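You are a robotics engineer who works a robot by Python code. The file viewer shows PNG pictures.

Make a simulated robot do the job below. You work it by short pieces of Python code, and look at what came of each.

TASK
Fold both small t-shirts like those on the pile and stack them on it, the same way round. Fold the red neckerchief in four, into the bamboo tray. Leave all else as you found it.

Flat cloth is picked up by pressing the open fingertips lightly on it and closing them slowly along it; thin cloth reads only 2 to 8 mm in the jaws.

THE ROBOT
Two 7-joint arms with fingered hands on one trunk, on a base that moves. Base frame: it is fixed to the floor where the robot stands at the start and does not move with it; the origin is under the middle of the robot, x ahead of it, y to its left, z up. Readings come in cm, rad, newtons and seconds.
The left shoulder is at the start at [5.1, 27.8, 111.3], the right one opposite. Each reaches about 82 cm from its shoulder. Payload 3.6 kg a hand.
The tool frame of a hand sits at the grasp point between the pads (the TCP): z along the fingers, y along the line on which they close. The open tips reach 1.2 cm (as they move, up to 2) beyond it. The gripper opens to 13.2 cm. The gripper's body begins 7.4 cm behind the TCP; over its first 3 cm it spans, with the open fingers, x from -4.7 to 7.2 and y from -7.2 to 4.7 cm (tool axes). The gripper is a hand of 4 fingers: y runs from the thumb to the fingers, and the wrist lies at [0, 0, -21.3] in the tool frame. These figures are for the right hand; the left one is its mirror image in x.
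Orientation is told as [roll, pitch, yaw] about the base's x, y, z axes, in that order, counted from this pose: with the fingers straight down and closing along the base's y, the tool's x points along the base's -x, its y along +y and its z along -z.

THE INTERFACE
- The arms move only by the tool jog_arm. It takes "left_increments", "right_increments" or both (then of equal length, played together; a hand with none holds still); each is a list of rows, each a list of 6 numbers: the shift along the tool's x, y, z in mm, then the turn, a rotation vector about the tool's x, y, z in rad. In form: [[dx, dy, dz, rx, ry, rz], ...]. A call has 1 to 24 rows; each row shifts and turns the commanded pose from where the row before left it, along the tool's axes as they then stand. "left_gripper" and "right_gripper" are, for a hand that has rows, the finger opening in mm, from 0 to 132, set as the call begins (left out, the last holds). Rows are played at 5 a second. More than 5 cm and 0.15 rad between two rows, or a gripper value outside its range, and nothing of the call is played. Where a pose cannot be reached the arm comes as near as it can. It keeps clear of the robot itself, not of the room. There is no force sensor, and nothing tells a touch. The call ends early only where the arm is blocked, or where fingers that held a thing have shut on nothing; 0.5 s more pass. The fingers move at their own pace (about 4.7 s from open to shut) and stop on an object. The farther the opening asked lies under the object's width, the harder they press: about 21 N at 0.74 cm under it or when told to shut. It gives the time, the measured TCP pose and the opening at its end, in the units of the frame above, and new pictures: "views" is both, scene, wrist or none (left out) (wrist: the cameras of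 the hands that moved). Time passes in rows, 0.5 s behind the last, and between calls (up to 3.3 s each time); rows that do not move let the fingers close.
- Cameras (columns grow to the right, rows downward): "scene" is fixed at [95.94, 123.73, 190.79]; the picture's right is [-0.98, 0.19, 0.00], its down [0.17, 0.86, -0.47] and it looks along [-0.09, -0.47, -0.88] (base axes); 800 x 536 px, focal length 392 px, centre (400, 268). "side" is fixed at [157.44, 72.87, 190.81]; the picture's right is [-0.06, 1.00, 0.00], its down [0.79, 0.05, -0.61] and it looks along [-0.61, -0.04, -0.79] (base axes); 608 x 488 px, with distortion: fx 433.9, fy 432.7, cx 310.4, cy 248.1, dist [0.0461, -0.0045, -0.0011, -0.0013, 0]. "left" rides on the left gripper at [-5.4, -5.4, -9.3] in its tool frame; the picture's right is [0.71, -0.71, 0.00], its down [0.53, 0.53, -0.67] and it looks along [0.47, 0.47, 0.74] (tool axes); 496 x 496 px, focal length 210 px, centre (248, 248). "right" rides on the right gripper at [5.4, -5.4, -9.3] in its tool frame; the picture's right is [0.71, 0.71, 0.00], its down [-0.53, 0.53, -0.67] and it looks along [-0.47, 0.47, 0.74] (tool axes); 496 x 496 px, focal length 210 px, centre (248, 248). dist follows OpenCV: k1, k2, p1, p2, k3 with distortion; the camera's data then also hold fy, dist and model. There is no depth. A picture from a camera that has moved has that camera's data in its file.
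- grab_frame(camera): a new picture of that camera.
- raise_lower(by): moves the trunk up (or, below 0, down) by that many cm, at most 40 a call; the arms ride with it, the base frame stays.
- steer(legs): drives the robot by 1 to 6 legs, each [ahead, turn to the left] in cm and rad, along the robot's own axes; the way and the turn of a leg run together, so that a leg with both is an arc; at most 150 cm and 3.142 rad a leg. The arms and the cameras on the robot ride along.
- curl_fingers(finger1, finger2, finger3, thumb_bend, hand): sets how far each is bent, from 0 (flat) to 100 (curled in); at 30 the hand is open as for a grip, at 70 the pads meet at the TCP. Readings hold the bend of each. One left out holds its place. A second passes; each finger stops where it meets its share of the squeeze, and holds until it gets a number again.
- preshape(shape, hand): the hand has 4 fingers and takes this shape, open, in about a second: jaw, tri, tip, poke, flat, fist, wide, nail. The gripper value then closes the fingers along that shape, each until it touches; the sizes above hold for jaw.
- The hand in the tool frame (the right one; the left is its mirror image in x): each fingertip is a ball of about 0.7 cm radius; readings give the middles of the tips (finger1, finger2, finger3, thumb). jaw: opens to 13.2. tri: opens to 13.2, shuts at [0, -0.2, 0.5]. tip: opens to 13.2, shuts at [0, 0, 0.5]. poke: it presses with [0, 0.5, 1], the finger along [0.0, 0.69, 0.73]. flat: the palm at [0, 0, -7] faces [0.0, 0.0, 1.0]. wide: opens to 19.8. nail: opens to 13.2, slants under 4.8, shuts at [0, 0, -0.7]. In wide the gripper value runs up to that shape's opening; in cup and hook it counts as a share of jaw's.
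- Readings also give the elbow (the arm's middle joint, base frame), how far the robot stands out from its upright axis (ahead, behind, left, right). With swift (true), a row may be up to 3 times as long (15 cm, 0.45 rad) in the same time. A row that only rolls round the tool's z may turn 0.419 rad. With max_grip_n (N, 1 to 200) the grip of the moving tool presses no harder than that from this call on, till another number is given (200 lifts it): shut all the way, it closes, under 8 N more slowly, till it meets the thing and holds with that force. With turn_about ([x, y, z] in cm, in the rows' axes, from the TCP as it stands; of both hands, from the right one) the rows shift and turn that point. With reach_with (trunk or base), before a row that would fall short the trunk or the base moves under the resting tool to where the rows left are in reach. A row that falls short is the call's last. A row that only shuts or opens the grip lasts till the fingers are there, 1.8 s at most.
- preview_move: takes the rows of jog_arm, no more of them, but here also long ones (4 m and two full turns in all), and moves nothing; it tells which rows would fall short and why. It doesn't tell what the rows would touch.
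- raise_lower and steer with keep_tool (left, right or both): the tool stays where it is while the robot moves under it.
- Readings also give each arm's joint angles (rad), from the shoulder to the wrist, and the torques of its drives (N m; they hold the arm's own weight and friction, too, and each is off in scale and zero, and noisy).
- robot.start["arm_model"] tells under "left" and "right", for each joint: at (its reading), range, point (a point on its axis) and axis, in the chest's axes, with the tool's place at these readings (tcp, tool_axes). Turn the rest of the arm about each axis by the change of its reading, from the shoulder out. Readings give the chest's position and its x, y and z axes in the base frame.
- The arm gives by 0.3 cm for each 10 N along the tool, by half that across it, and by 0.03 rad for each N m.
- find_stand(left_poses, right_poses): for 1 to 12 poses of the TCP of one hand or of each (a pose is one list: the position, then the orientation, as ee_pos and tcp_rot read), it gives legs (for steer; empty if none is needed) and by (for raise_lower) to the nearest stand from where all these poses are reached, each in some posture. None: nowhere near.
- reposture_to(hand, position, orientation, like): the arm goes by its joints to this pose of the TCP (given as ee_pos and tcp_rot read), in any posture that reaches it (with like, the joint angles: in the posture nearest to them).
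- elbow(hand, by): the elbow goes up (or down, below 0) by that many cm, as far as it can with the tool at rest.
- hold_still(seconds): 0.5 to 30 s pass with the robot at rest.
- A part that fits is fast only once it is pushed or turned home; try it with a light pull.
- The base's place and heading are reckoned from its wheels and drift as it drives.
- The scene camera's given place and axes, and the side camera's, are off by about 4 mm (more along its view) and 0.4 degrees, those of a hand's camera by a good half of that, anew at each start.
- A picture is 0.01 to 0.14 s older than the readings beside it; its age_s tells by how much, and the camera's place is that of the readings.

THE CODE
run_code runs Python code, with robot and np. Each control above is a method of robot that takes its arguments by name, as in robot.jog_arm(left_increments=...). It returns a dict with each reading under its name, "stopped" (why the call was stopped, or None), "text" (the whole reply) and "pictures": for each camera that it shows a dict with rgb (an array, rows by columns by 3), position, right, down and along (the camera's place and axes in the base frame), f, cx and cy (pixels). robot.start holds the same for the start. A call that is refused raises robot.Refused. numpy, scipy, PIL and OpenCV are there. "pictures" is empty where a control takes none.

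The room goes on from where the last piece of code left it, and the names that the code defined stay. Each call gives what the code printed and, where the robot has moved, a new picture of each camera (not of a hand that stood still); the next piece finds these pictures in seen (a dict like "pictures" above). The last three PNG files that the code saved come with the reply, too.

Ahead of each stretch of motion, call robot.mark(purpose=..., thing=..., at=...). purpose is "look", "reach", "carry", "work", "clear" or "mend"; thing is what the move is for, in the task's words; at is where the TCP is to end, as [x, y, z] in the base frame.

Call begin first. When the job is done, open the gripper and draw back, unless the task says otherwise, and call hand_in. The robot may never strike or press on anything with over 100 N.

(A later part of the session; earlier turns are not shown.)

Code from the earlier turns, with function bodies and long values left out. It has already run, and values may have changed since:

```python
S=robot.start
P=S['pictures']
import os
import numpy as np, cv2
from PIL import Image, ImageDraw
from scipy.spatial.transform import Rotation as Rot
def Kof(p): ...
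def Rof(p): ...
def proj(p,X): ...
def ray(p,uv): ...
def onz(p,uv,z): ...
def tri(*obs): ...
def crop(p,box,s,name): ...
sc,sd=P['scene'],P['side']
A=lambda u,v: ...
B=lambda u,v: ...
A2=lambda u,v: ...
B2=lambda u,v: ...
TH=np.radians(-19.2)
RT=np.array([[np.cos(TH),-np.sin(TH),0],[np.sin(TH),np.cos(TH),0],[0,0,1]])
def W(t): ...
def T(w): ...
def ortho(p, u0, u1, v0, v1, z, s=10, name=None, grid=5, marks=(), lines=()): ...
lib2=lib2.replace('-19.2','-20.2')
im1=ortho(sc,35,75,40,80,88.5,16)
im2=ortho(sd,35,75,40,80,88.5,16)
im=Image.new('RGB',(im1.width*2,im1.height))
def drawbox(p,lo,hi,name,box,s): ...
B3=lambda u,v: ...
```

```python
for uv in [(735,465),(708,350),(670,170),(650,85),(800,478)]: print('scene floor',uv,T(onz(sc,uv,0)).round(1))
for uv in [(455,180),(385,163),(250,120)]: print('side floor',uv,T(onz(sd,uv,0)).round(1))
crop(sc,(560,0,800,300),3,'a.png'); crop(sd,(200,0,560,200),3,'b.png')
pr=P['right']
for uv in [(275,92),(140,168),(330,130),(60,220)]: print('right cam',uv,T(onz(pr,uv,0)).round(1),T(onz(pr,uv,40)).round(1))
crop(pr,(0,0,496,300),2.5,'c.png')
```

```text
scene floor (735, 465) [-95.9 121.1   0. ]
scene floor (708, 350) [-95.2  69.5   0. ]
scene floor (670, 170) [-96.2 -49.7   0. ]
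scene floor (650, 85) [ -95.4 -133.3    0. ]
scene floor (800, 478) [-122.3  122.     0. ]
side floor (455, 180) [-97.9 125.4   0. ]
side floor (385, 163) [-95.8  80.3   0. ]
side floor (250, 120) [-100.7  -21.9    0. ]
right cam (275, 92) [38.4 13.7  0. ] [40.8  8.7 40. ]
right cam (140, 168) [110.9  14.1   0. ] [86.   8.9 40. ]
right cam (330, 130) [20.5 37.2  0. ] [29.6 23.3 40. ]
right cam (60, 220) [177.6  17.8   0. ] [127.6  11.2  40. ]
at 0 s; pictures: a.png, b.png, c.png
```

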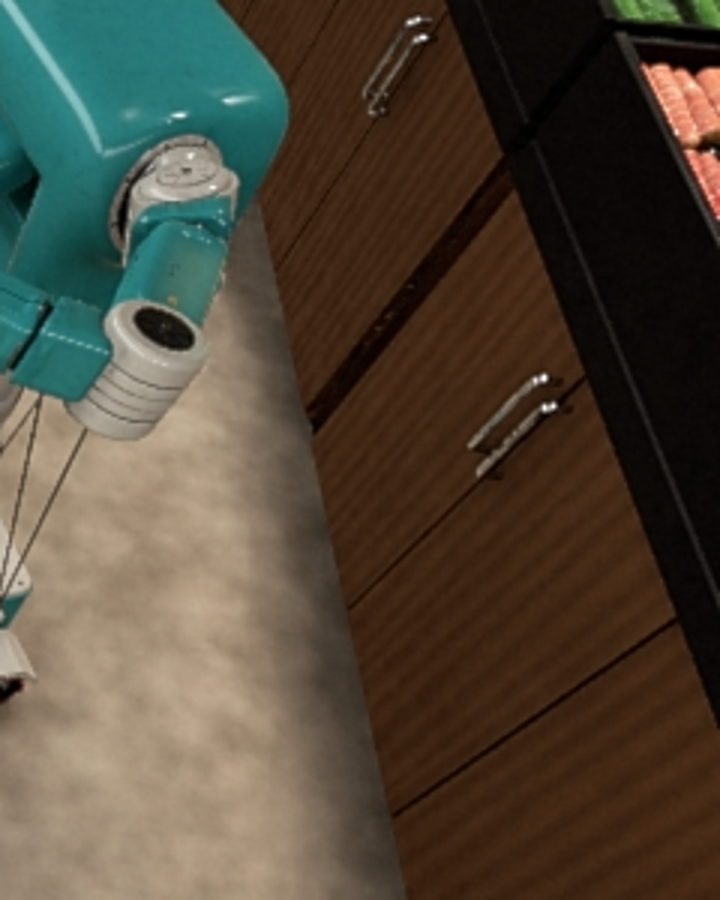

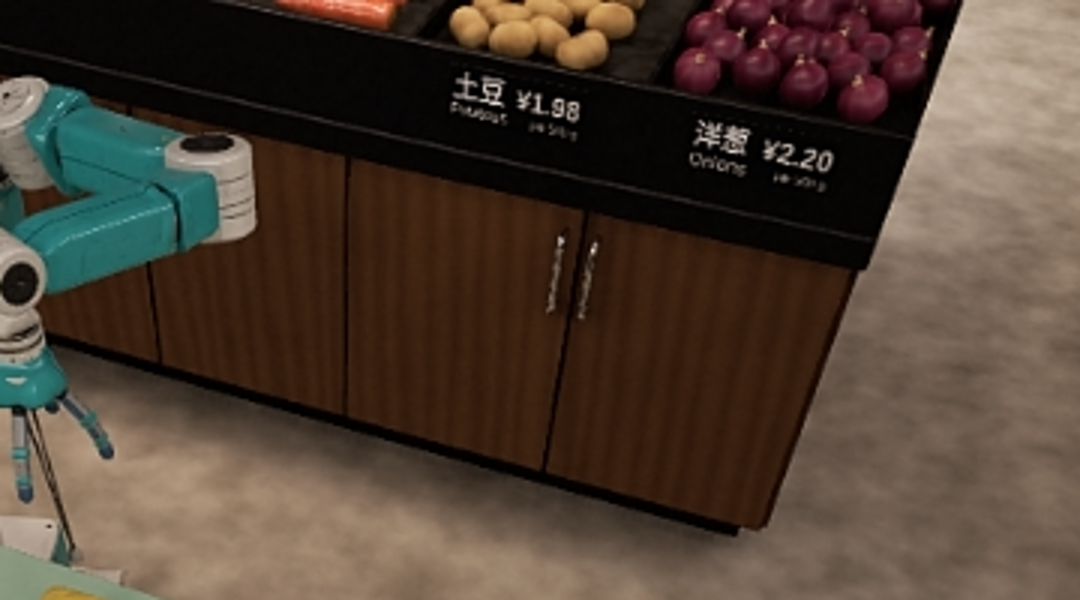

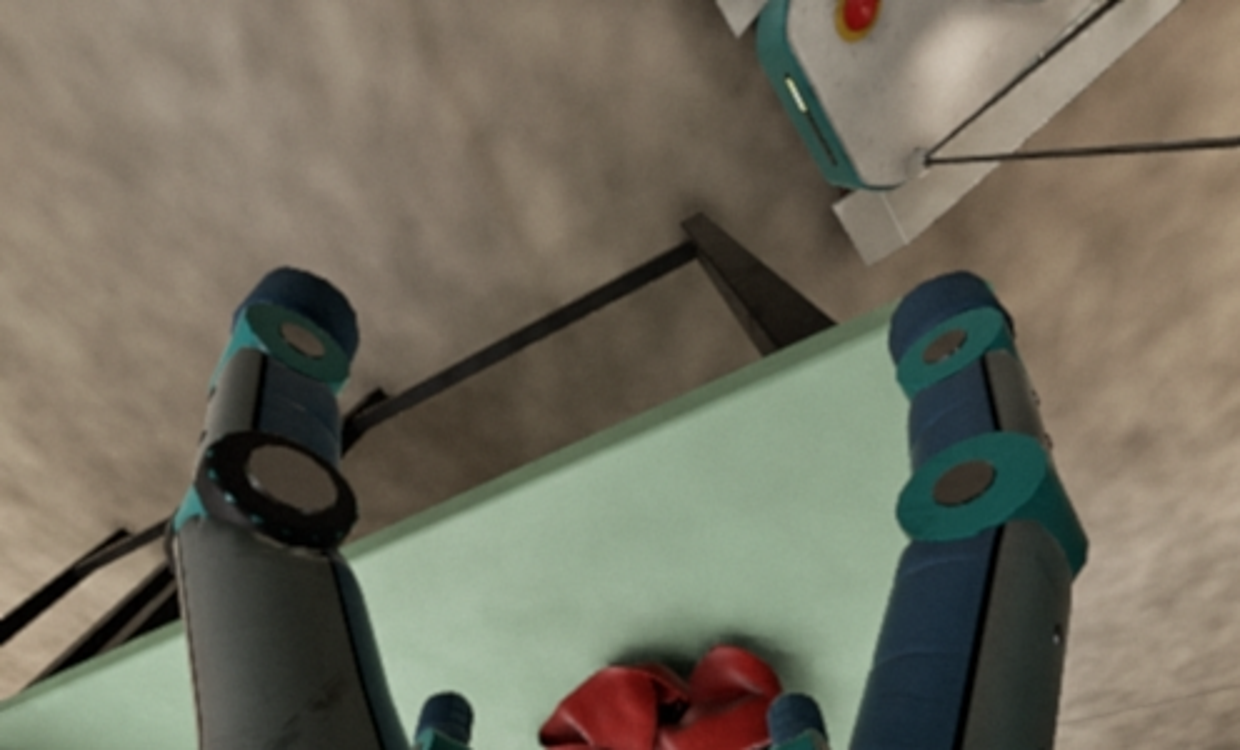

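```python
lib3=r'''
from scipy.optimize import least_squares
AM=robot.start['arm_model']
R0=np.diag([-1.,1,-1])
def rpy2R(r): return Rot.from_euler('xyz',r).as_matrix()@R0
def R2rpy(R): return Rot.from_matrix(R@R0.T).as_euler('xyz')
def rotv(v): return Rot.from_rotvec(v).as_matrix()
def _rod(a,t):
    K=np.array([[0,-a[2],a[1]],[a[2],0,-a[0]],[-a[1],a[0],0]]); return np.eye(3)+np.sin(t)*K+(1-np.cos(t))*K@K
def fk(h,q,full=False):
    m=AM[h];R=np.eye(3);t=np.zeros(3);pts=[];axs=[]
    for i in range(7):
        a=np.array(m['axis'][i]);a=a/np.linalg.norm(a);p=np.array(m['point'][i])
        pts.append(R@p+t);axs.append(R@a)
        Ri=_rod(a,q[i]-m['at'][i]); t=t+R@(p-Ri@p); R=R@Ri
    P_=R@np.array(m['tcp'])+t; Rt=R@np.array(m['tool_axes']).T
    return (P_,Rt,np.array(pts),np.array(axs)) if full else (P_,Rt)
def ik(h,p,R,q0,it=60):
    rg=np.array(AM[h]['range']);q=np.array(q0,float)
    for k in range(it):
        P_,Rt,pts,axs=fk(h,q,True)
        e=np.r_[p-P_,30*Rot.from_matrix(R@Rt.T).as_rotvec()]
        if np.linalg.norm(e)<0.02: break
        J=np.vstack([np.cross(axs,P_-pts).T,30*axs.T])
        free=np.ones(7,bool)
        for _ in range(3):
            Jf=J*free; dq=Jf.T@np.linalg.solve(Jf@Jf.T+2*np.eye(6),e)
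            bad=((q>=rg[:,1]-.031)&(dq>0))|((q<=rg[:,0]+.031)&(dq<0))
            if not (bad&free).any(): break
            free&=~bad
        dq*=min(1,0.3/max(1e-9,np.abs(dq).max())); q=np.clip(q+dq,rg[:,0]+.03,rg[:,1]-.03)
    return q,np.linalg.norm(e)
def Rz(a): return rotv([0,0,np.radians(a)])
def ori(yaw=0,tu=0,tv=0):
    """table-frame tool rotation. yaw deg (0: tool y along +v); then fingers tilt toward +u by tu, toward +v by tv (deg)"""
    return rotv(np.radians([tv,-tu,0]))@Rz(yaw)@R0
def chest_of(u,v,head,dz=0):
    Rc=Rz(head)@np.array(robot.start['chest axes']).T
    return np.array([u,v,0])+Rz(head)@np.array([1.16,0,109.7+dz]),Rc
def test(h,poses,stand,q0=None,show=True):
    c,Rc=chest_of(*stand); q=np.array(AM[h]['at'] if q0 is None else q0); out=[]
    for p,R in poses:
        q,e=ik(h,Rc.T@(np.array(p,float)-c),Rc.T@R,q)
        pts=fk(h,q,True)[2]@Rc.T+c
        if show: print(h,np.round(p,1),'err %.1f'%e,q.round(2),'elbow',pts[3].round(0))
        out.append(e)
    return q,out
'''
open('lib3.py','w').write(lib3); exec(lib3)
for h in ('left','right'):
    p,R=fk(h,S[h+'_joint angles']); Rc=np.array(S['chest axes']).T
    print(Rc@p+S['chest position'],R2rpy(Rc@R),S[h+'_ee_pos'],S[h+'_tcp_rot'])
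st=(15,95,0)
test('left',[((45,109,84.5),ori(90)),((60,109,95),ori(90)),((70,109,86),ori(90,-15)),((80,109,84.5),ori(0)),((86.5,109,84.5),ori(0,20)),((86.5,109,84.5),ori(0,30))],st)
test('right',[((51,81,84.5),ori(90)),((62,81,86),ori(90,-25)),((80,81,84.5),ori(90)),((80,81,84.5),ori(0,10))],st)
def pose_w(p,R): return list(W(p).round(2))+list(R2rpy(RT@R).round(3))
for tl in (0,20,30):
    r=robot.find_stand(left_poses=[pose_w((86.5,109,84.5),ori(0,tl)),pose_w((45,109,84.5),ori(90))],right_poses=[pose_w((80,81,84.5),ori(0,tl)),pose_w((51,81,84.5),ori(90))])
    print(r['text'])
```

```text
[46.90560387 34.33488844 99.12800803] [-0.00227585 -0.00158445 -0.00773162] [46.99, 34.36, 98.89] [-0.002, 0.0, -0.007]
[47.30982147 -9.76248728 96.98752439] [-0.00162384  0.0044478  -0.00154632] [47.4, -9.78, 96.83] [-0.002, 0.005, -0.002]
left [ 45.  109.   84.5] err 0.0 [ 1.33  0.85 -1.33  2.34 -1.74  1.51  1.76] elbow [ 47. 138. 108.]
left [ 60 109  95] err 0.0 [ 1.55  0.84 -1.21  1.78 -1.46  1.62  1.26] elbow [ 49. 136. 115.]
left [ 70 109  86] err 0.0 [ 1.5   0.44 -1.31  0.83 -1.42  1.69  0.68] elbow [ 51. 125. 109.]
left [ 80.  109.   84.5] err 1.4 [ 1.58  0.1  -1.37  0.06 -1.5   1.46 -1.31] elbow [ 50. 114. 108.]
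left [ 86.5 109.   84.5] err 0.7 [ 1.56  0.12 -1.45  0.11 -1.53  1.1  -1.25] elbow [ 50. 114. 108.]
left [ 86.5 109.   84.5] err 1.9 [ 1.55  0.07 -1.46  0.06 -1.58  0.95 -1.23] elbow [ 50. 113. 107.]
right [51.  81.  84.5] err 0.0 [ 1.3   0.83 -1.26  2.13  1.42 -1.53 -1.6 ] elbow [ 47.  52. 107.]
right [62 81 86] err 0.0 [ 1.41  0.57 -1.26  1.18  1.82 -1.77 -2.24] elbow [ 51.  61. 108.]
right [80.  81.  84.5] err 1.4 [ 1.58  0.1  -1.34  0.06  1.62 -1.46 -2.88] elbow [ 50.  76. 108.]
right [80.  81.  84.5] err 1.7 [ 1.58  0.09 -1.35  0.06  1.58 -1.33 -1.29] elbow [ 50.  77. 108.]
legs: [[0.0, 0.983], [108.17, 0.0], [0.0, -1.506]]
by: 0.0
legs: [[0.0, 0.983], [108.17, 0.0], [0.0, -1.506]]
by: 0.0
legs: [[0.0, 0.983], [108.17, 0.0], [0.0, -1.506]]
by: 0.0
at 0 s; pictures: scene, side
```

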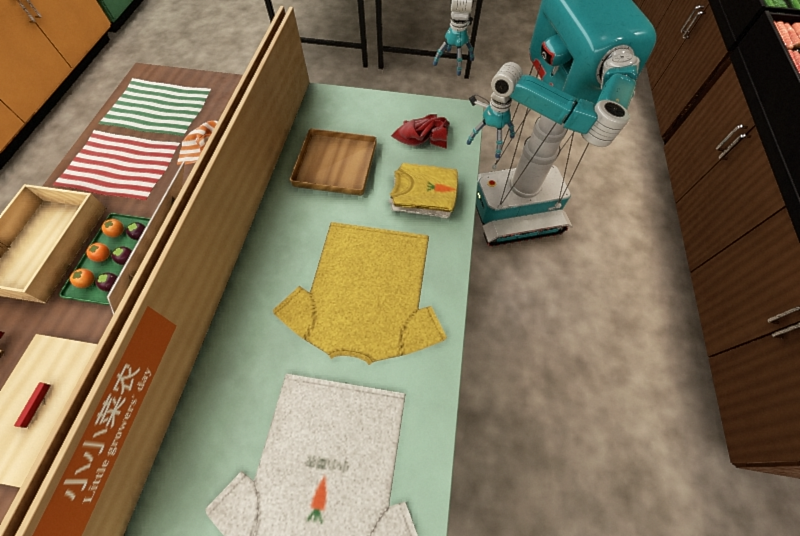

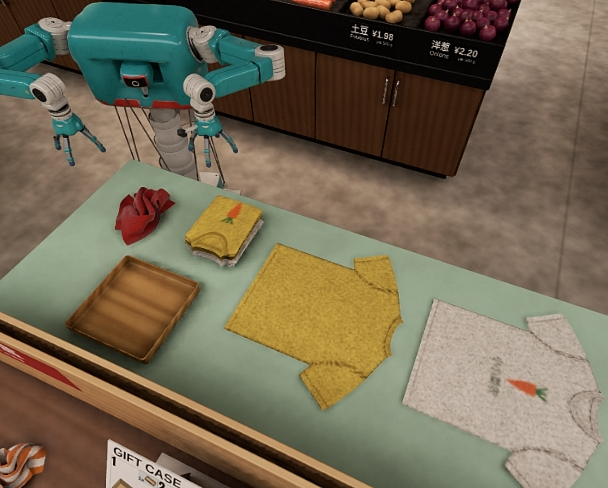

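```python
robot.mark(purpose='reach',thing='yellow t-shirt',at=list(W((51.4,87.2,96.8)).round(1)))
r=robot.steer(legs=[[0,1.176],[97,0],[0,-1.529]])
print(r['text'])
```

```text
time: 12.5
left_ee_pos: [94.08, 109.55, 98.82]
left_tcp_rot: [-0.002, 0.002, -0.379]
left_finger_gap: 13.18
left_shape: jaw
left_bend: [30.0, 30.0, 30.0, 30.0]
left_fingertips: [[-7.21, 0.03, 0.53], [0.05, 7.34, 0.57], [7.35, -0.02, 0.55], [-0.01, -7.31, 0.47]]
left_joint angles: [1.426, 1.3, -1.094, 1.738, -1.396, 1.693, -0.808]
left_joint torques: [9.1, 3.62, 6.47, 0.19, 0.09, -0.24, 0.02]
left_elbow: [79.4, 134.4, 116.28]
right_ee_pos: [78.45, 68.31, 96.8]
right_tcp_rot: [-0.002, 0.007, -0.374]
right_finger_gap: 13.18
right_shape: jaw
right_bend: [30.0, 30.0, 30.0, 30.0]
right_fingertips: [[7.18, 0.02, 0.49], [0.04, 7.19, 0.48], [-7.25, -0.03, 0.55], [-0.01, -7.28, 0.51]]
right_joint angles: [1.581, 0.679, -1.141, 1.585, 1.649, -1.709, -0.333]
right_joint torques: [15.43, 3.35, 5.72, -0.67, 0.03, -0.04, -0.13]
right_elbow: [57.59, 48.63, 114.21]
trunk travel left (down, up): [-37.4, 30.2]
robot x, y, heading: [37.85, 94.93, -0.374]
stands out: [56.0, 25.0, 59.0, 42.0]
chest position: [38.99, 94.41, 109.71]
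chest axes: [[0.9305, -0.3626, -0.0518], [0.3631, 0.9318, -0.0001], [0.0483, -0.0187, 0.9987]]
at 13 s; pictures: scene, right, left, side
```

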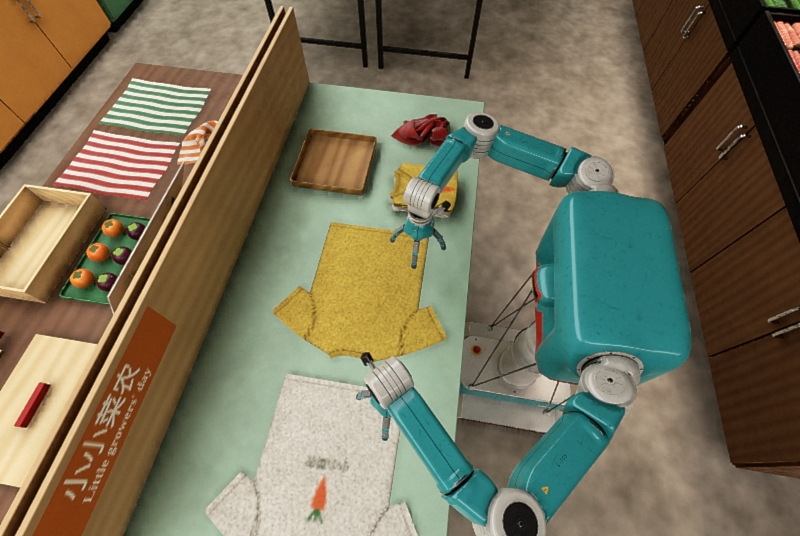

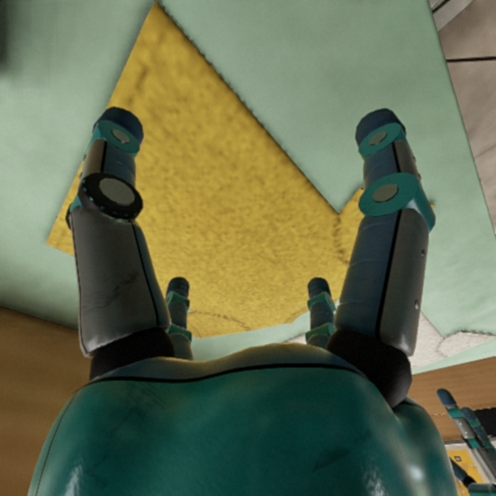

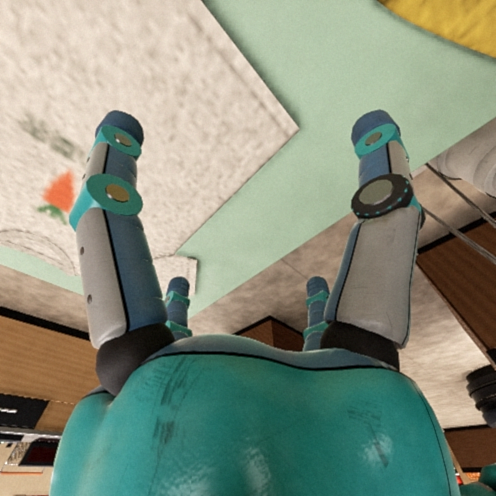

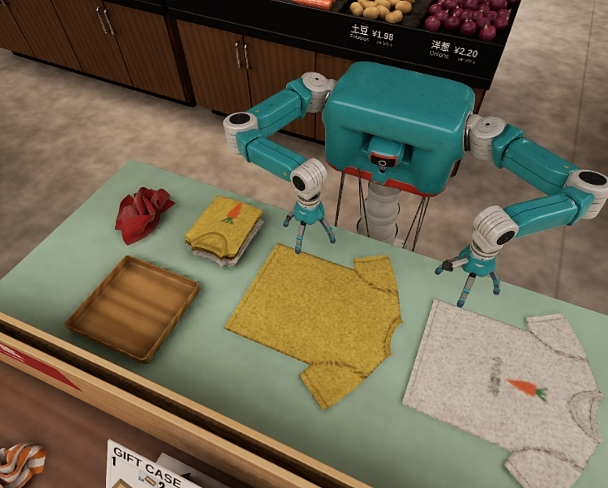

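```python
last=r
def tipsW(r,h):
    R=rpy2R(r[h+'_tcp_rot']); return np.array(r[h+'_ee_pos'])+np.array(r[h+'_fingertips'])@R.T
def overlay(p,pts,box,s,rad=0.7):
    im=Image.fromarray(p['rgb']).crop(box); im=im.resize((int(im.width*s),int(im.height*s)),Image.BICUBIC); d=ImageDraw.Draw(im)
    for X in pts:
        q=(proj(p,X)-box[:2])*s; rr=rad*p['f']/((X-p['position'])@p['along'])*s
        if np.isfinite(q).all(): d.ellipse([q[0]-rr,q[1]-rr,q[0]+rr,q[1]+rr],outline=(255,0,255))
    return im
def hcat(ims,name):
    im=Image.new('RGB',(sum(i.width for i in ims),max(i.height for i in ims)));x=0
    for i in ims: im.paste(i,(x,0));x+=i.width
    im.save(name); return im
def around(p,X,w):
    q=proj(p,X); return (int(q[0]-w),int(q[1]-w),int(q[0]-w)+2*w,int(q[1]-w)+2*w)
for h,n in (('right','a.png'),('left','b.png')):
    X=tipsW(r,h); c=X.mean(0)
    hcat([overlay(seen[k],X,around(seen[k],c,42),8) for k in ('scene','side')],n)
hcat([ortho(seen['right'],35,90,70,125,83.4,11),ortho(seen['left'],35,90,110,165,83.4,11)],'c.png')
for n,X in [('y hem near',(73.22,57.32,83.4)),('y hem far',(103.99,46.08,83.4)),('y cuff',(76.14,91.85,83.5)),('y cuff2',(78.05,81.46,83.4))]: print(n,T(X).round(1))
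print(T(onz(sc,(405,392.5),83.4)),T(onz(sd,(434,298),83.4)),T(onz(seen['left'],(299,129),83.4)))
print(T(onz(seen['right'],(156,1),83.4)),T(onz(seen['right'],(340,213),83.4)),T(onz(seen['right'],(47,243),83.4)),T(onz(sc,A2(843,546),83.4)),T(onz(sd,B2(724,198),83.4)))
```

```text
y hem near [48.9 79.1 83.4]
y hem far [81.7 79.2 83.4]
y cuff [ 39.7 112.5  83.5]
y cuff2 [ 45.1 103.4  83.4]
[ 49.16554888 129.00175295  83.4       ] [ 49.19746351 129.25040415  83.4       ] [ 47.97309734 130.02889014  83.4       ]
[46.72204005 79.09205945 83.4       ] [ 46.79591296 104.40428853  83.4       ] [78.04382697 78.79044238 83.4       ] [ 48.77848666 104.82153697  83.4       ] [ 48.95570099 105.11768055  83.4       ]
at 13 s; pictures: a.png, b.png, c.png
```

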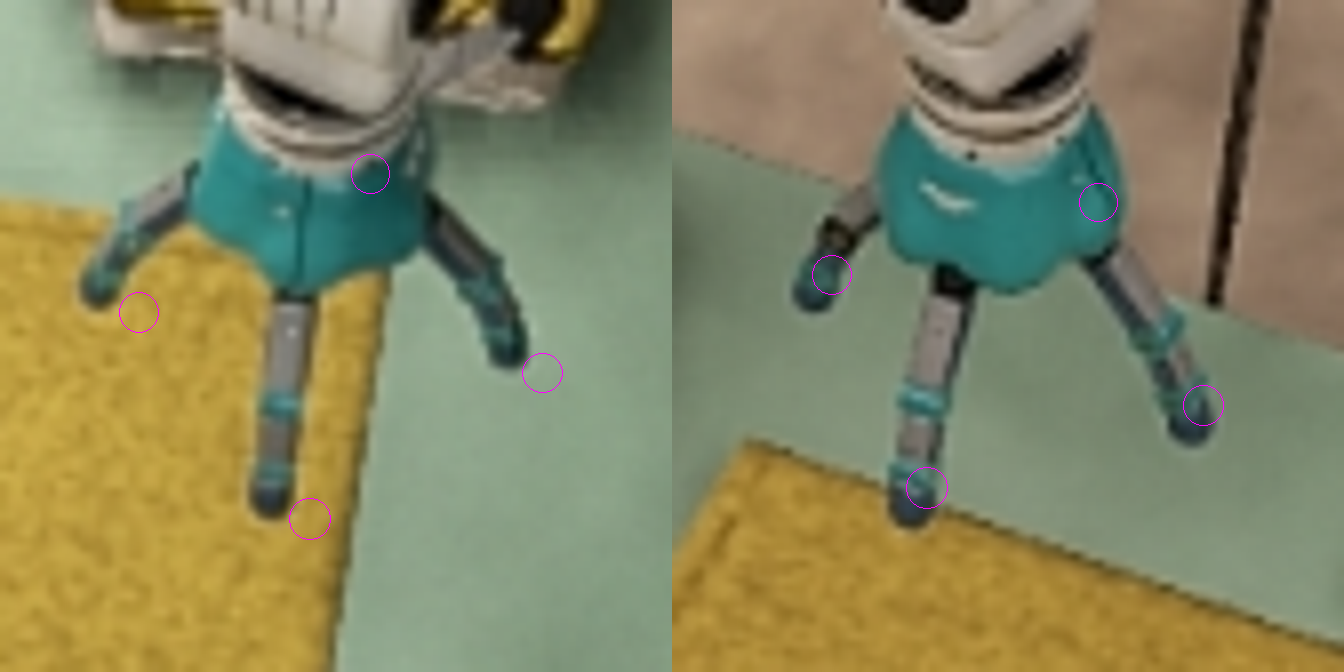

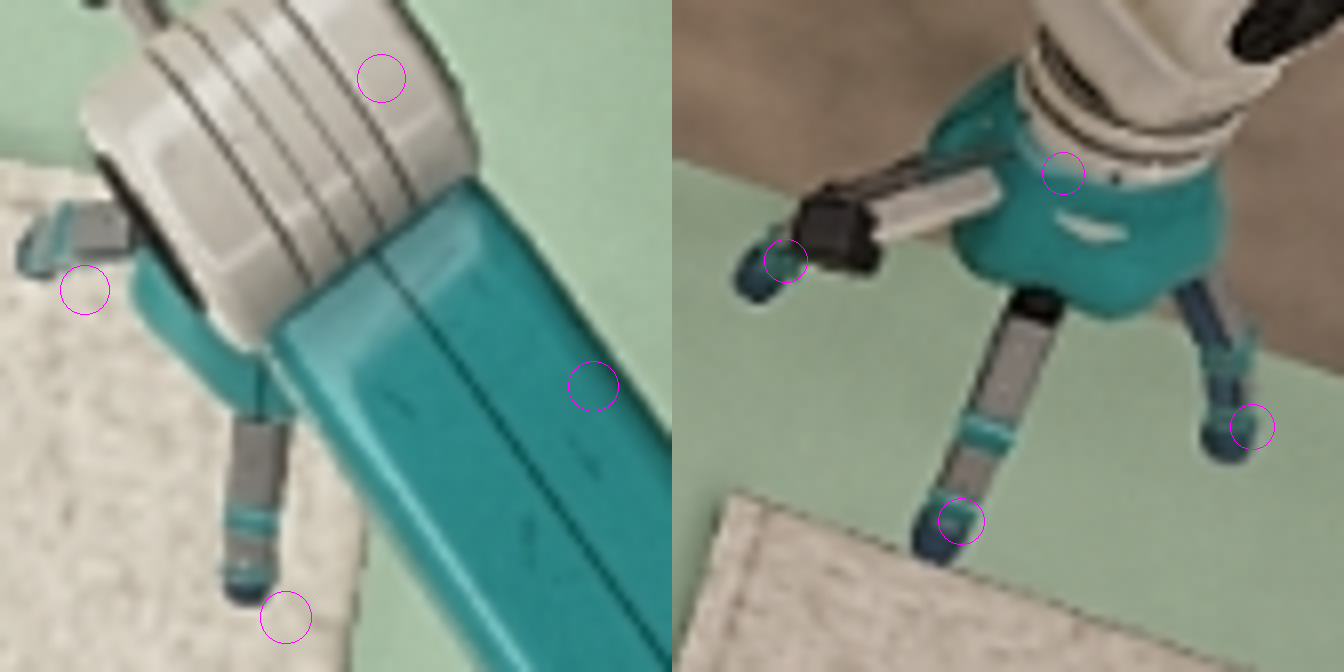

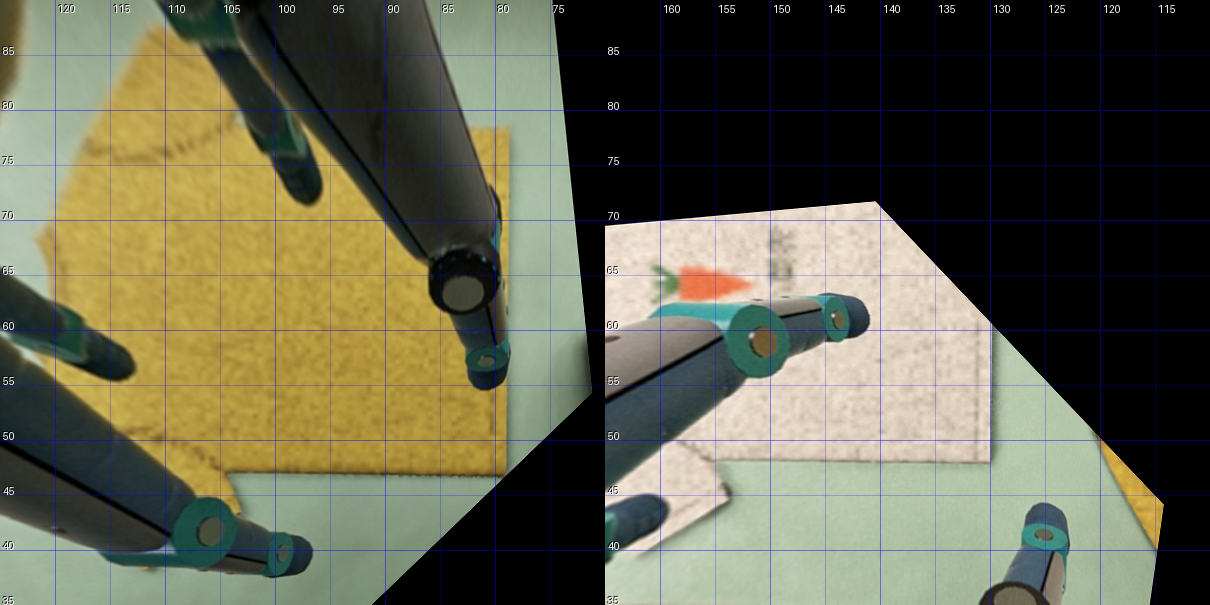

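```python
def tipcal(h,obs,w=42,s=8):
    X=tipsW(last,h); c=X.mean(0); b1=around(seen['scene'],c,w); b2=around(seen['side'],c,w)
    for a,b in obs:
        Y,res=tri((seen['scene'],(b1[0]+a[0]/s,b1[1]+a[1]/s)),(seen['side'],(b2[0]+(b[0]-2*w*s)/s,b2[1]+b[1]/s)))
        i=np.argmin(np.linalg.norm(X-Y,axis=1)); print(h,i,'true-told',T(Y-X[i]).round(2),res)
tipcal('right',[((98,288),(911,507)),((270,498),(1189,424))])
tipcal('left',[((38,256),(935,541)),((246,583),(1226,441))])
crop(seen['right'],(0,0,496,330),3,'a.png')
crop(seen['left'],(0,0,496,330),3,'b.png')
```

```text
right 2 true-told [1.52 0.01 0.96] [0.17, 0.17]
right 1 true-told [ 1.47 -0.07  0.73] [0.12, 0.12]
left 0 true-told [ 1.42 -0.64  0.56] [0.04, 0.04]
left 1 true-told [ 1.18 -0.69  0.38] [0.05, 0.05]
at 13 s; pictures: a.png, b.png
```

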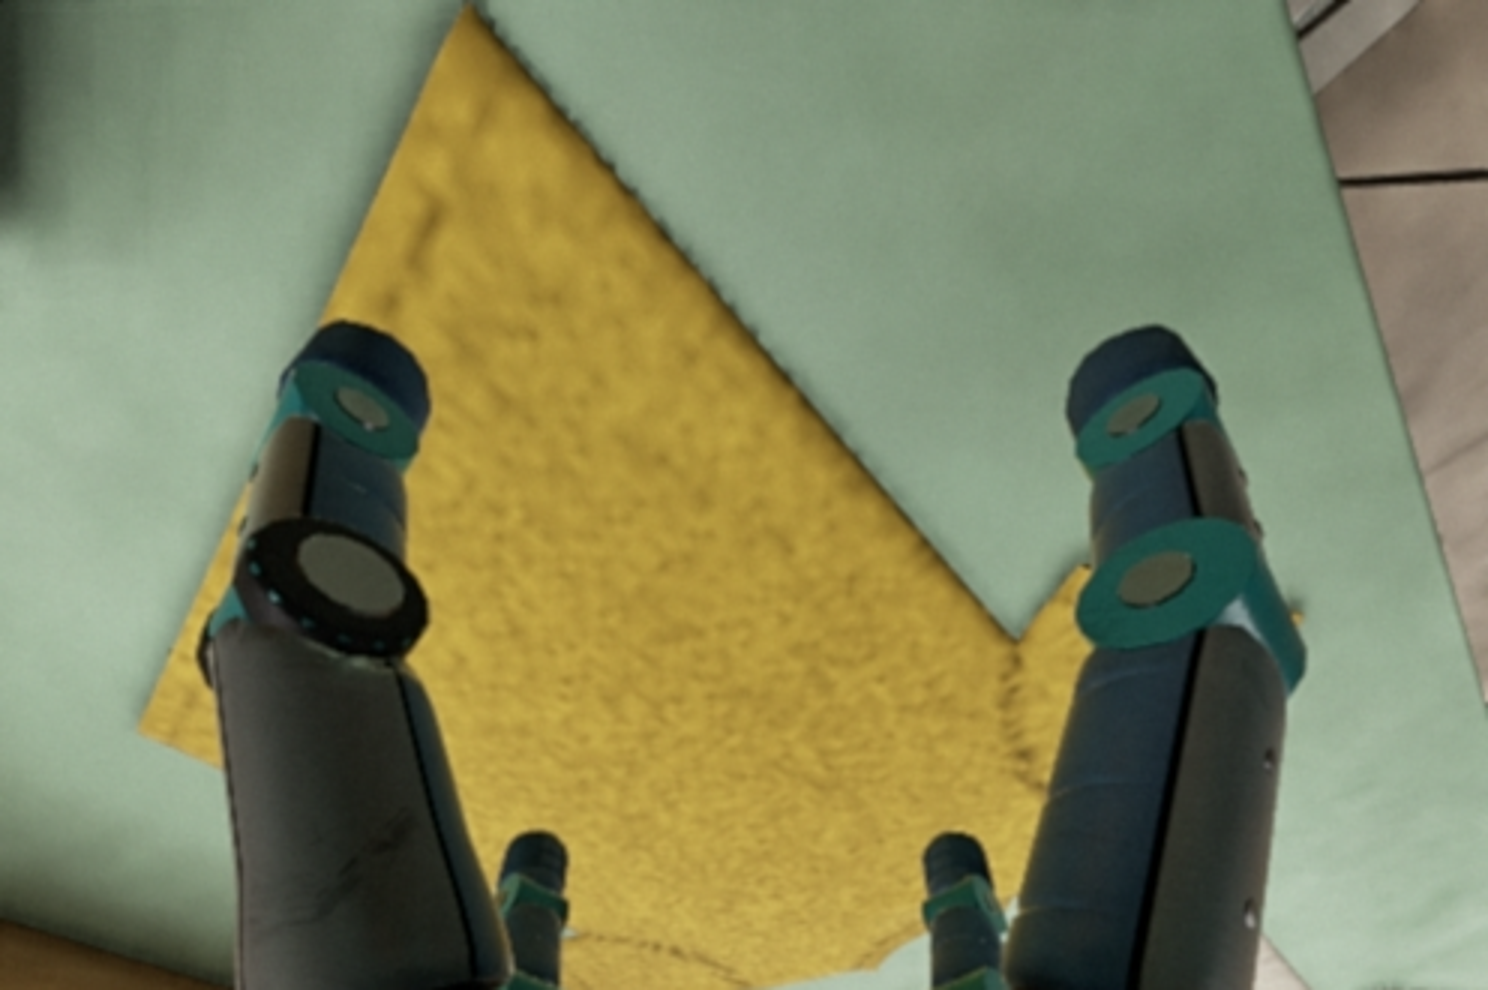

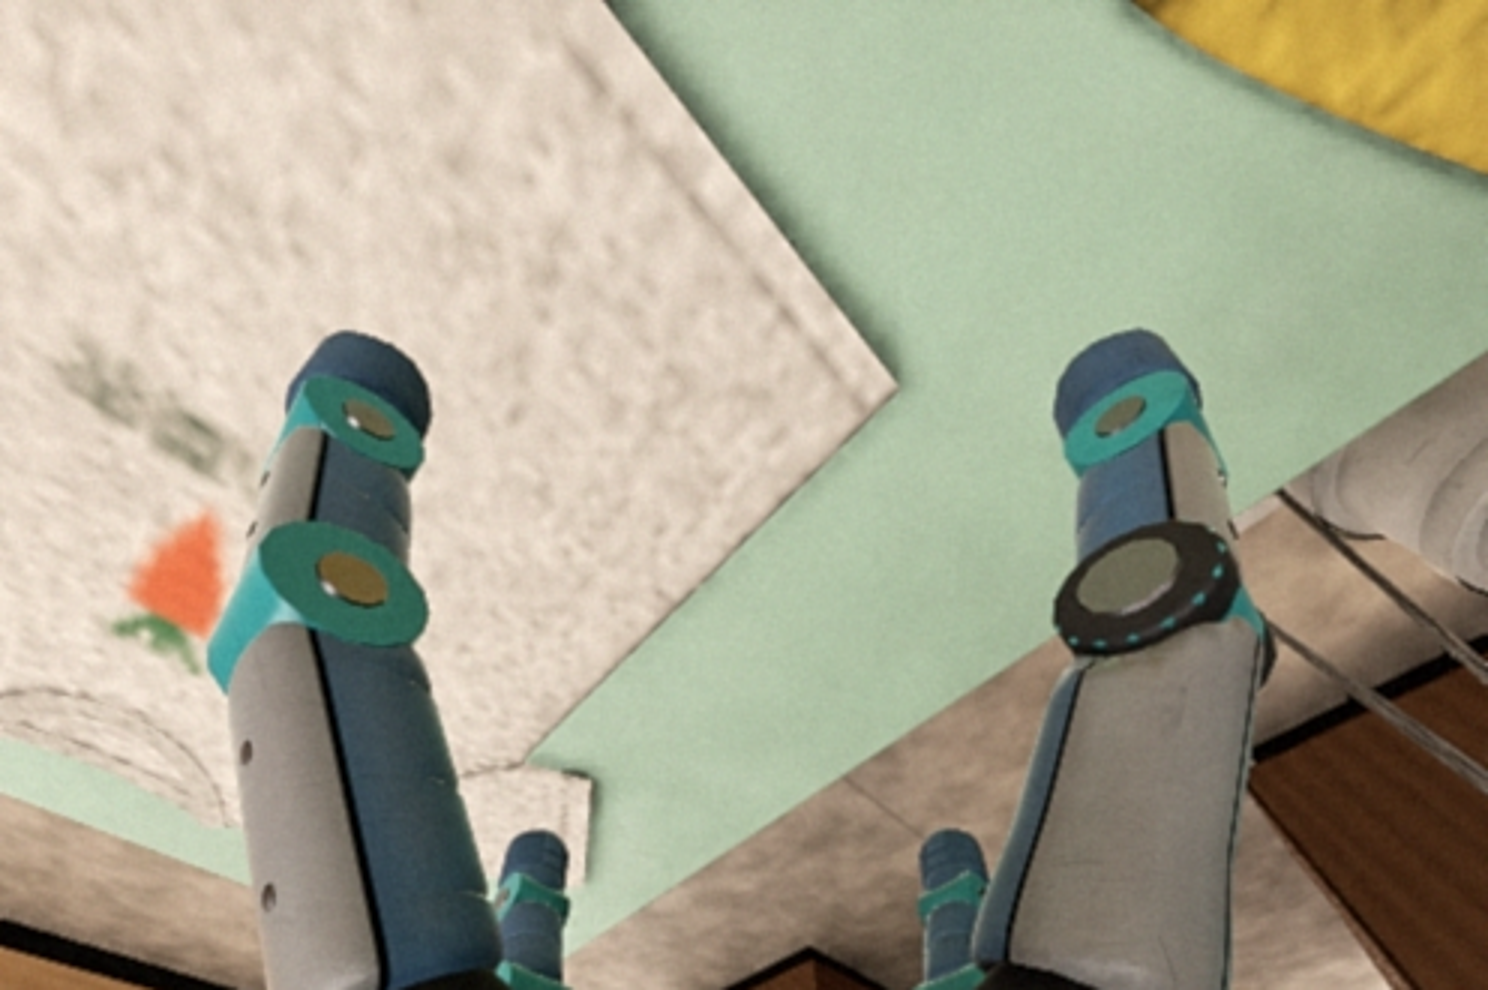

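```python
for h in ('left','right'):
    r=robot.preshape(shape='tip',hand=h)
print(r['text']); last=r
```

```text
time: 14.3
left_ee_pos: [94.03, 109.58, 98.91]
left_tcp_rot: [-0.002, 0.002, -0.378]
left_finger_gap: 13.18
left_shape: tip
left_bend: [6.0, 30.0, 5.0, 30.0]
left_fingertips: [[-9.61, 0.0, -0.96], [0.05, 7.34, 0.57], [9.55, -0.05, -1.04], [-0.01, -7.31, 0.47]]
left_joint angles: [1.426, 1.3, -1.093, 1.737, -1.396, 1.695, -0.81]
left_joint torques: [8.98, 2.91, 6.36, -0.34, -0.04, -0.08, -0.03]
left_elbow: [79.39, 134.4, 116.3]
right_ee_pos: [78.42, 68.37, 96.79]
right_tcp_rot: [-0.002, 0.007, -0.374]
right_finger_gap: 13.21
right_shape: tip
right_bend: [7.0, 30.0, 7.0, 23.0]
right_fingertips: [[9.41, -0.07, -0.87], [0.04, 7.19, 0.48], [-9.38, 0.01, -0.84], [-0.01, -7.28, 0.51]]
right_joint angles: [1.581, 0.675, -1.141, 1.58, 1.648, -1.709, -0.335]
right_joint torques: [15.67, 3.64, 6.08, -1.19, 0.06, -0.11, -0.25]
right_elbow: [57.7, 48.71, 114.2]
trunk travel left (down, up): [-37.4, 30.2]
robot x, y, heading: [37.85, 94.93, -0.374]
stands out: [58.0, 26.0, 59.0, 42.0]
chest position: [38.88, 94.44, 109.69]
chest axes: [[0.9302, -0.3635, -0.0507], [0.3639, 0.9314, 0.0], [0.0472, -0.0184, 0.9987]]
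at 14 s; pictures: scene, side
```

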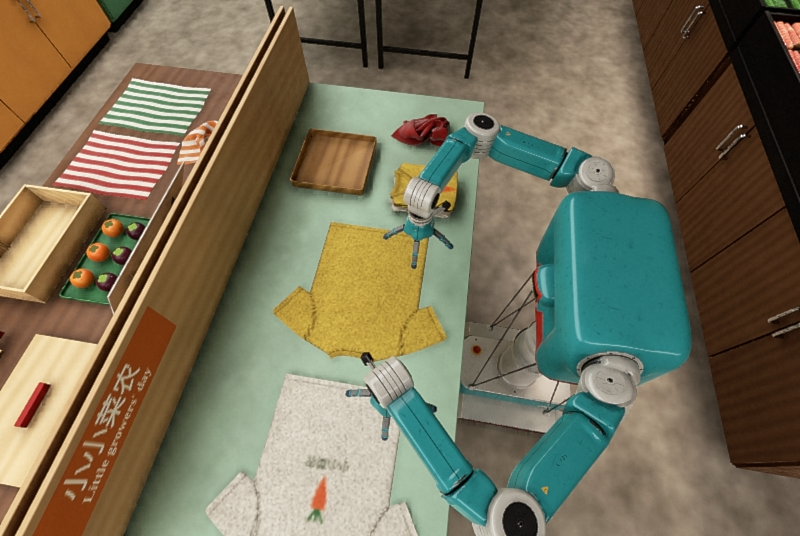

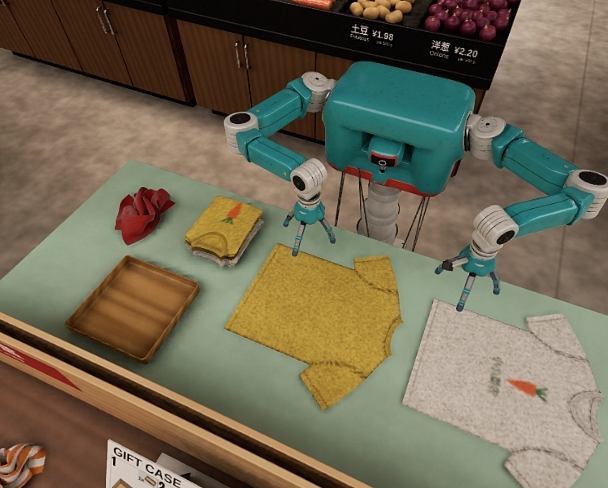

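```python
lib4=r'''
from scipy.interpolate import PchipInterpolator
from scipy.spatial.transform import RotationSpline
HS=('left','right')
def meas(h,r=None):
    r=r or last
    return T(r[h+'_ee_pos'])+OFF[h], RT.T@rpy2R(r[h+'_tcp_rot'])
def sync(hs=HS):
    for h in hs: CMD[h]=meas(h)
def tipz(gap): return -7.07+np.sqrt(8.26**2-(gap/2+0.7-4)**2)
def zc(gap): return ZT+0.7+tipz(gap)      # TCP height with the tips just on the table
def path(h,wps,n,ease=True,ts=None,start=None):
    """smooth path from the commanded pose through wps [(p,R)], n rows"""
    p0,R0_=start or CMD[h]
    ps=np.array([p0]+[np.array(w[0],float) for w in wps]); Rs=[R0_]+[w[1] for w in wps]
    rv=[np.zeros(3)]
    for a,b in zip(Rs[:-1],Rs[1:]): rv.append(Rot.from_matrix(b@a.T).as_rotvec())
    if ts is None:
        d=np.sqrt(np.sum(np.diff(ps,axis=0)**2,1)+(20*np.linalg.norm(rv[1:],axis=1))**2)+1e-3; ts=np.r_[0,np.cumsum(d)]/d.sum()
    else: ts=np.r_[0,ts]/ts[-1]
    s=np.arange(1,n+1)/n
    if ease: s=0.5*s+0.5*(3*s*s-2*s**3)
    f=PchipInterpolator(ts,ps); out=[]
    for x in s:
        i=min(np.searchsorted(ts,x-1e-9),len(ts)-1); i=max(i,1); a=(x-ts[i-1])/(ts[i]-ts[i-1])
        out.append((f(x),rotv(rv[i]*a)@Rs[i-1]))
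    return out
def rows(h,poses):
    p,R=CMD[h];o=[]
    for q,Q in poses:
        o.append([float(x) for x in np.r_[10*R.T@(q-p),Rot.from_matrix(R.T@Q).as_rotvec()]]); p,R=np.array(q),Q
    return o
def chest(r=None):
    r=r or last
    return T(r['chest position'])+(OFF['left']+OFF['right'])/2, RT.T@np.array(r['chest axes']).T
def check(L=None,R=None,every=1):
    c,Rc=chest()
    for h,ps in (('left',L),('right',R)):
        if not ps: continue
        q=np.array(last[h+'_joint angles']);es=[];Q=[]
        for p,Rm in ps[::every]:
            q,e=ik(h,Rc.T@(p-c),Rc.T@Rm,q); es.append(e);Q.append(q)
        rw=np.array(rows(h,ps))
        print(h,'ik err max %.2f'%max(es),'qmin',np.min(Q,0).round(2),'qmax',np.max(Q,0).round(2),'step %.1f cm %.3f rad'%(np.linalg.norm(rw[:,:3],axis=1).max()/10,np.linalg.norm(rw[:,3:],axis=1).max()))
def preview(L=None,R=None):
    k={}
    if L:k['left_increments']=rows('left',L)
    if R:k['right_increments']=rows('right',R)
    t=robot.preview_move(**k); print(t['text']); return t
def status(hs=HS):
    for h in hs:
        p,R=meas(h); e=p-CMD[h][0]; er=Rot.from_matrix(R@CMD[h][1].T).as_rotvec()
        ft=np.array(last[h+'_fingertips'])
        print(h,'at',p.round(2),'err',e.round(2),'rot',er.round(3),'gap',last[h+'_finger_gap'],'tips',ft[1],ft[3],'tq',last[h+'_joint torques'][:4])
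def go(L=None,R=None,gl=None,gr=None,quiet=False,**kw):
    global last
    n=len(L or R); i=0
    k_=int(np.ceil(n/24)); step=int(np.ceil(n/k_))
    while i<n:
        k=dict(kw)
        for h,ps,g in (('left',L,gl),('right',R,gr)):
            if ps:
                k[h+'_increments']=rows(h,ps[i:i+step])
                if g is not None and i==0: k[h+'_gripper']=float(g)
        last=robot.jog_arm(**k)
        for h,ps in (('left',L),('right',R)):
            if ps: CMD[h]=(np.array(ps[min(i+step,n)-1][0],float),ps[min(i+step,n)-1][1])
        if last['stopped']:
            print('STOPPED',last['stopped']); status([h for h,ps in (('left',L),('right',R)) if ps]); return False
        i+=step
    if not quiet: status([h for h,ps in (('left',L),('right',R)) if ps])
    return True
def mark(purpose,thing,p): robot.mark(purpose=purpose,thing=thing,at=[float(x) for x in W(p).round(1)])
def snap(*cams):
    out={}
    for c in cams:
        out.update(robot.grab_frame(camera=c)['pictures'])
    return out
def fixcam(p,h):
    p=dict(p); p['position']=np.array(p['position'])+W(OFF[h]); return p
'''
open('lib4.py','w').write(lib4); exec(lib4)
OFF={'right':np.array([1.6,0,0.75]),'left':np.array([1.3,-0.65,0.45])}
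ZT=83.15; CMD={}; sync()
g0=3.6
L=path('left',[((46.5,114,92),ori(70)),((45,109.5,zc(g0)+1.6),ori(90))],18)
R=path('right',[((51.8,86,92),ori(-75)),((52.2,84,zc(g0)+1.6),ori(-90))],18)
check(L,R); preview(L,R)
mark('reach','yellow t-shirt',(45,109.5,zc(g0)))
go(L,R,gl=g0*10,gr=g0*10)
```

```text
left ik err max 0.02 qmin [ 1.43  0.67 -1.34  1.76 -1.64  1.48 -0.71] qmax [ 1.51  1.28 -1.1   1.9  -1.4   1.69  1.5 ] step 2.0 cm 0.112 rad
right ik err max 0.02 qmin [ 1.37  0.67 -1.24  1.56  1.5  -1.71 -0.29] qmax [ 1.58  0.81 -1.14  1.67  1.65 -1.52  1.1 ] step 1.4 cm 0.115 rad
every row is in reach
left fingertips at the last pose, as now bent (base frame): [[82.2, 97.3, 87.1], [72.1, 90.8, 85.6], [75.6, 79.3, 87.1], [85.8, 85.8, 85.7]]
right fingertips at the last pose, as now bent (base frame): [[79.6, 70.2, 86.8], [83.1, 58.9, 85.5], [73.1, 52.6, 86.7], [69.5, 63.9, 85.4]]
left at [ 44.94 109.45  86.57] err [-0.06 -0.05  0.07] rot [-0.    -0.002 -0.005] gap 3.56 tips [-0.01  2.51  0.59] [ 0.08 -2.46  0.54] tq [10.05, 2.95, 6.83, 0.95]
right at [52.01 84.   86.67] err [-0.19  0.    0.17] rot [-0.003  0.003 -0.001] gap 3.53 tips [-0.06  2.54  0.65] [-0.02 -2.5   0.58] tq [14.17, 3.56, 5.6, -0.84]
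at 19 s; pictures: scene, right, left, side
```

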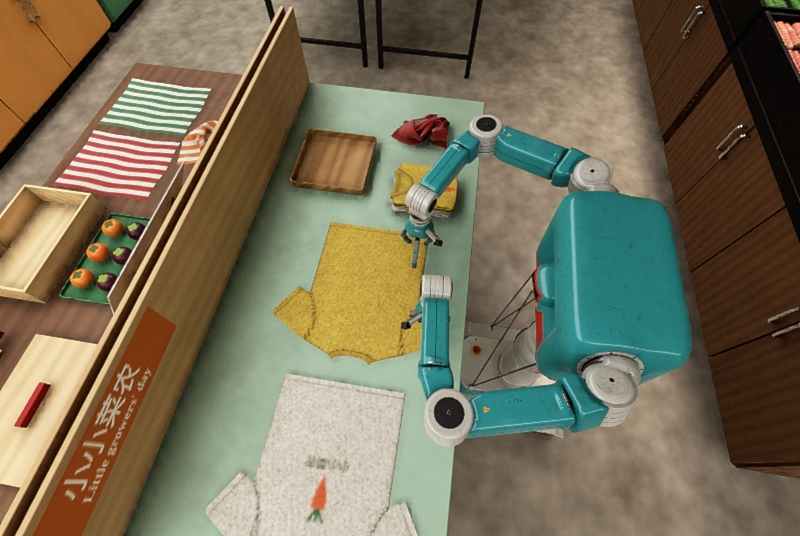

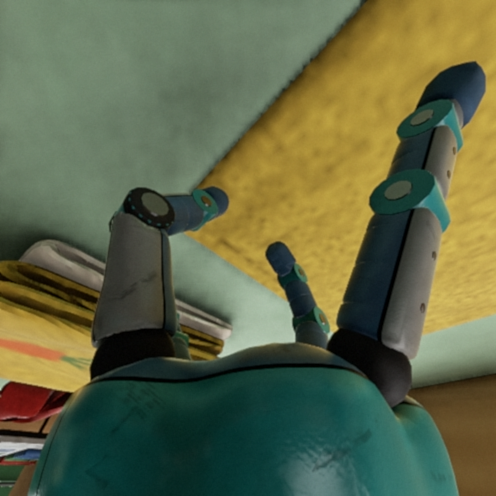

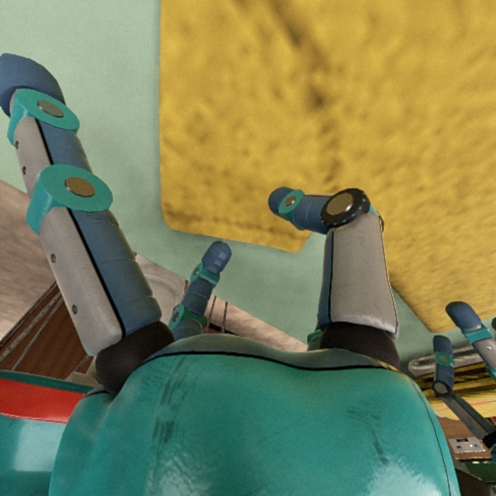

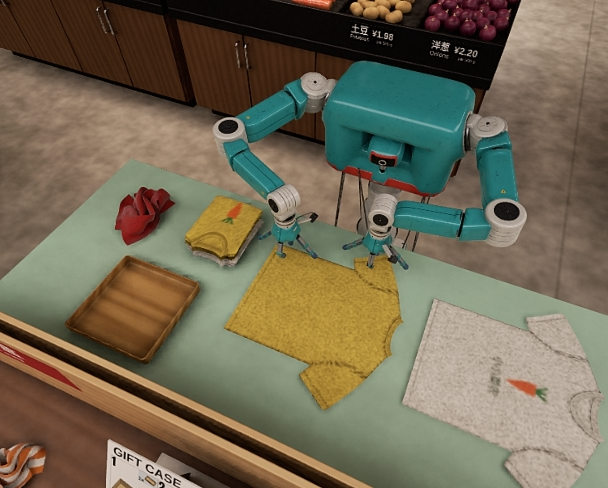

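```python
def tipz(gap): return 0.58
def tipsT(h,r=None):
    p,R=meas(h,r); return p+np.array((r or last)[h+'_fingertips'])@R.T
def handview(h,z=83.4,w=14,s=22,pic=None,marks=None):
    p,_=meas(h); return ortho(fixcam(pic or seen[h],h),p[0]-w,p[0]+w,p[1]-w,p[1]+w,z,s,marks=tipsT(h) if marks is None else marks)
hcat([handview('left'),handview('right')],'a.png')
crop(seen['right'],(0,220,260,420),5,'b.png')
```

```text
at 19 s; pictures: a.png, b.png
```

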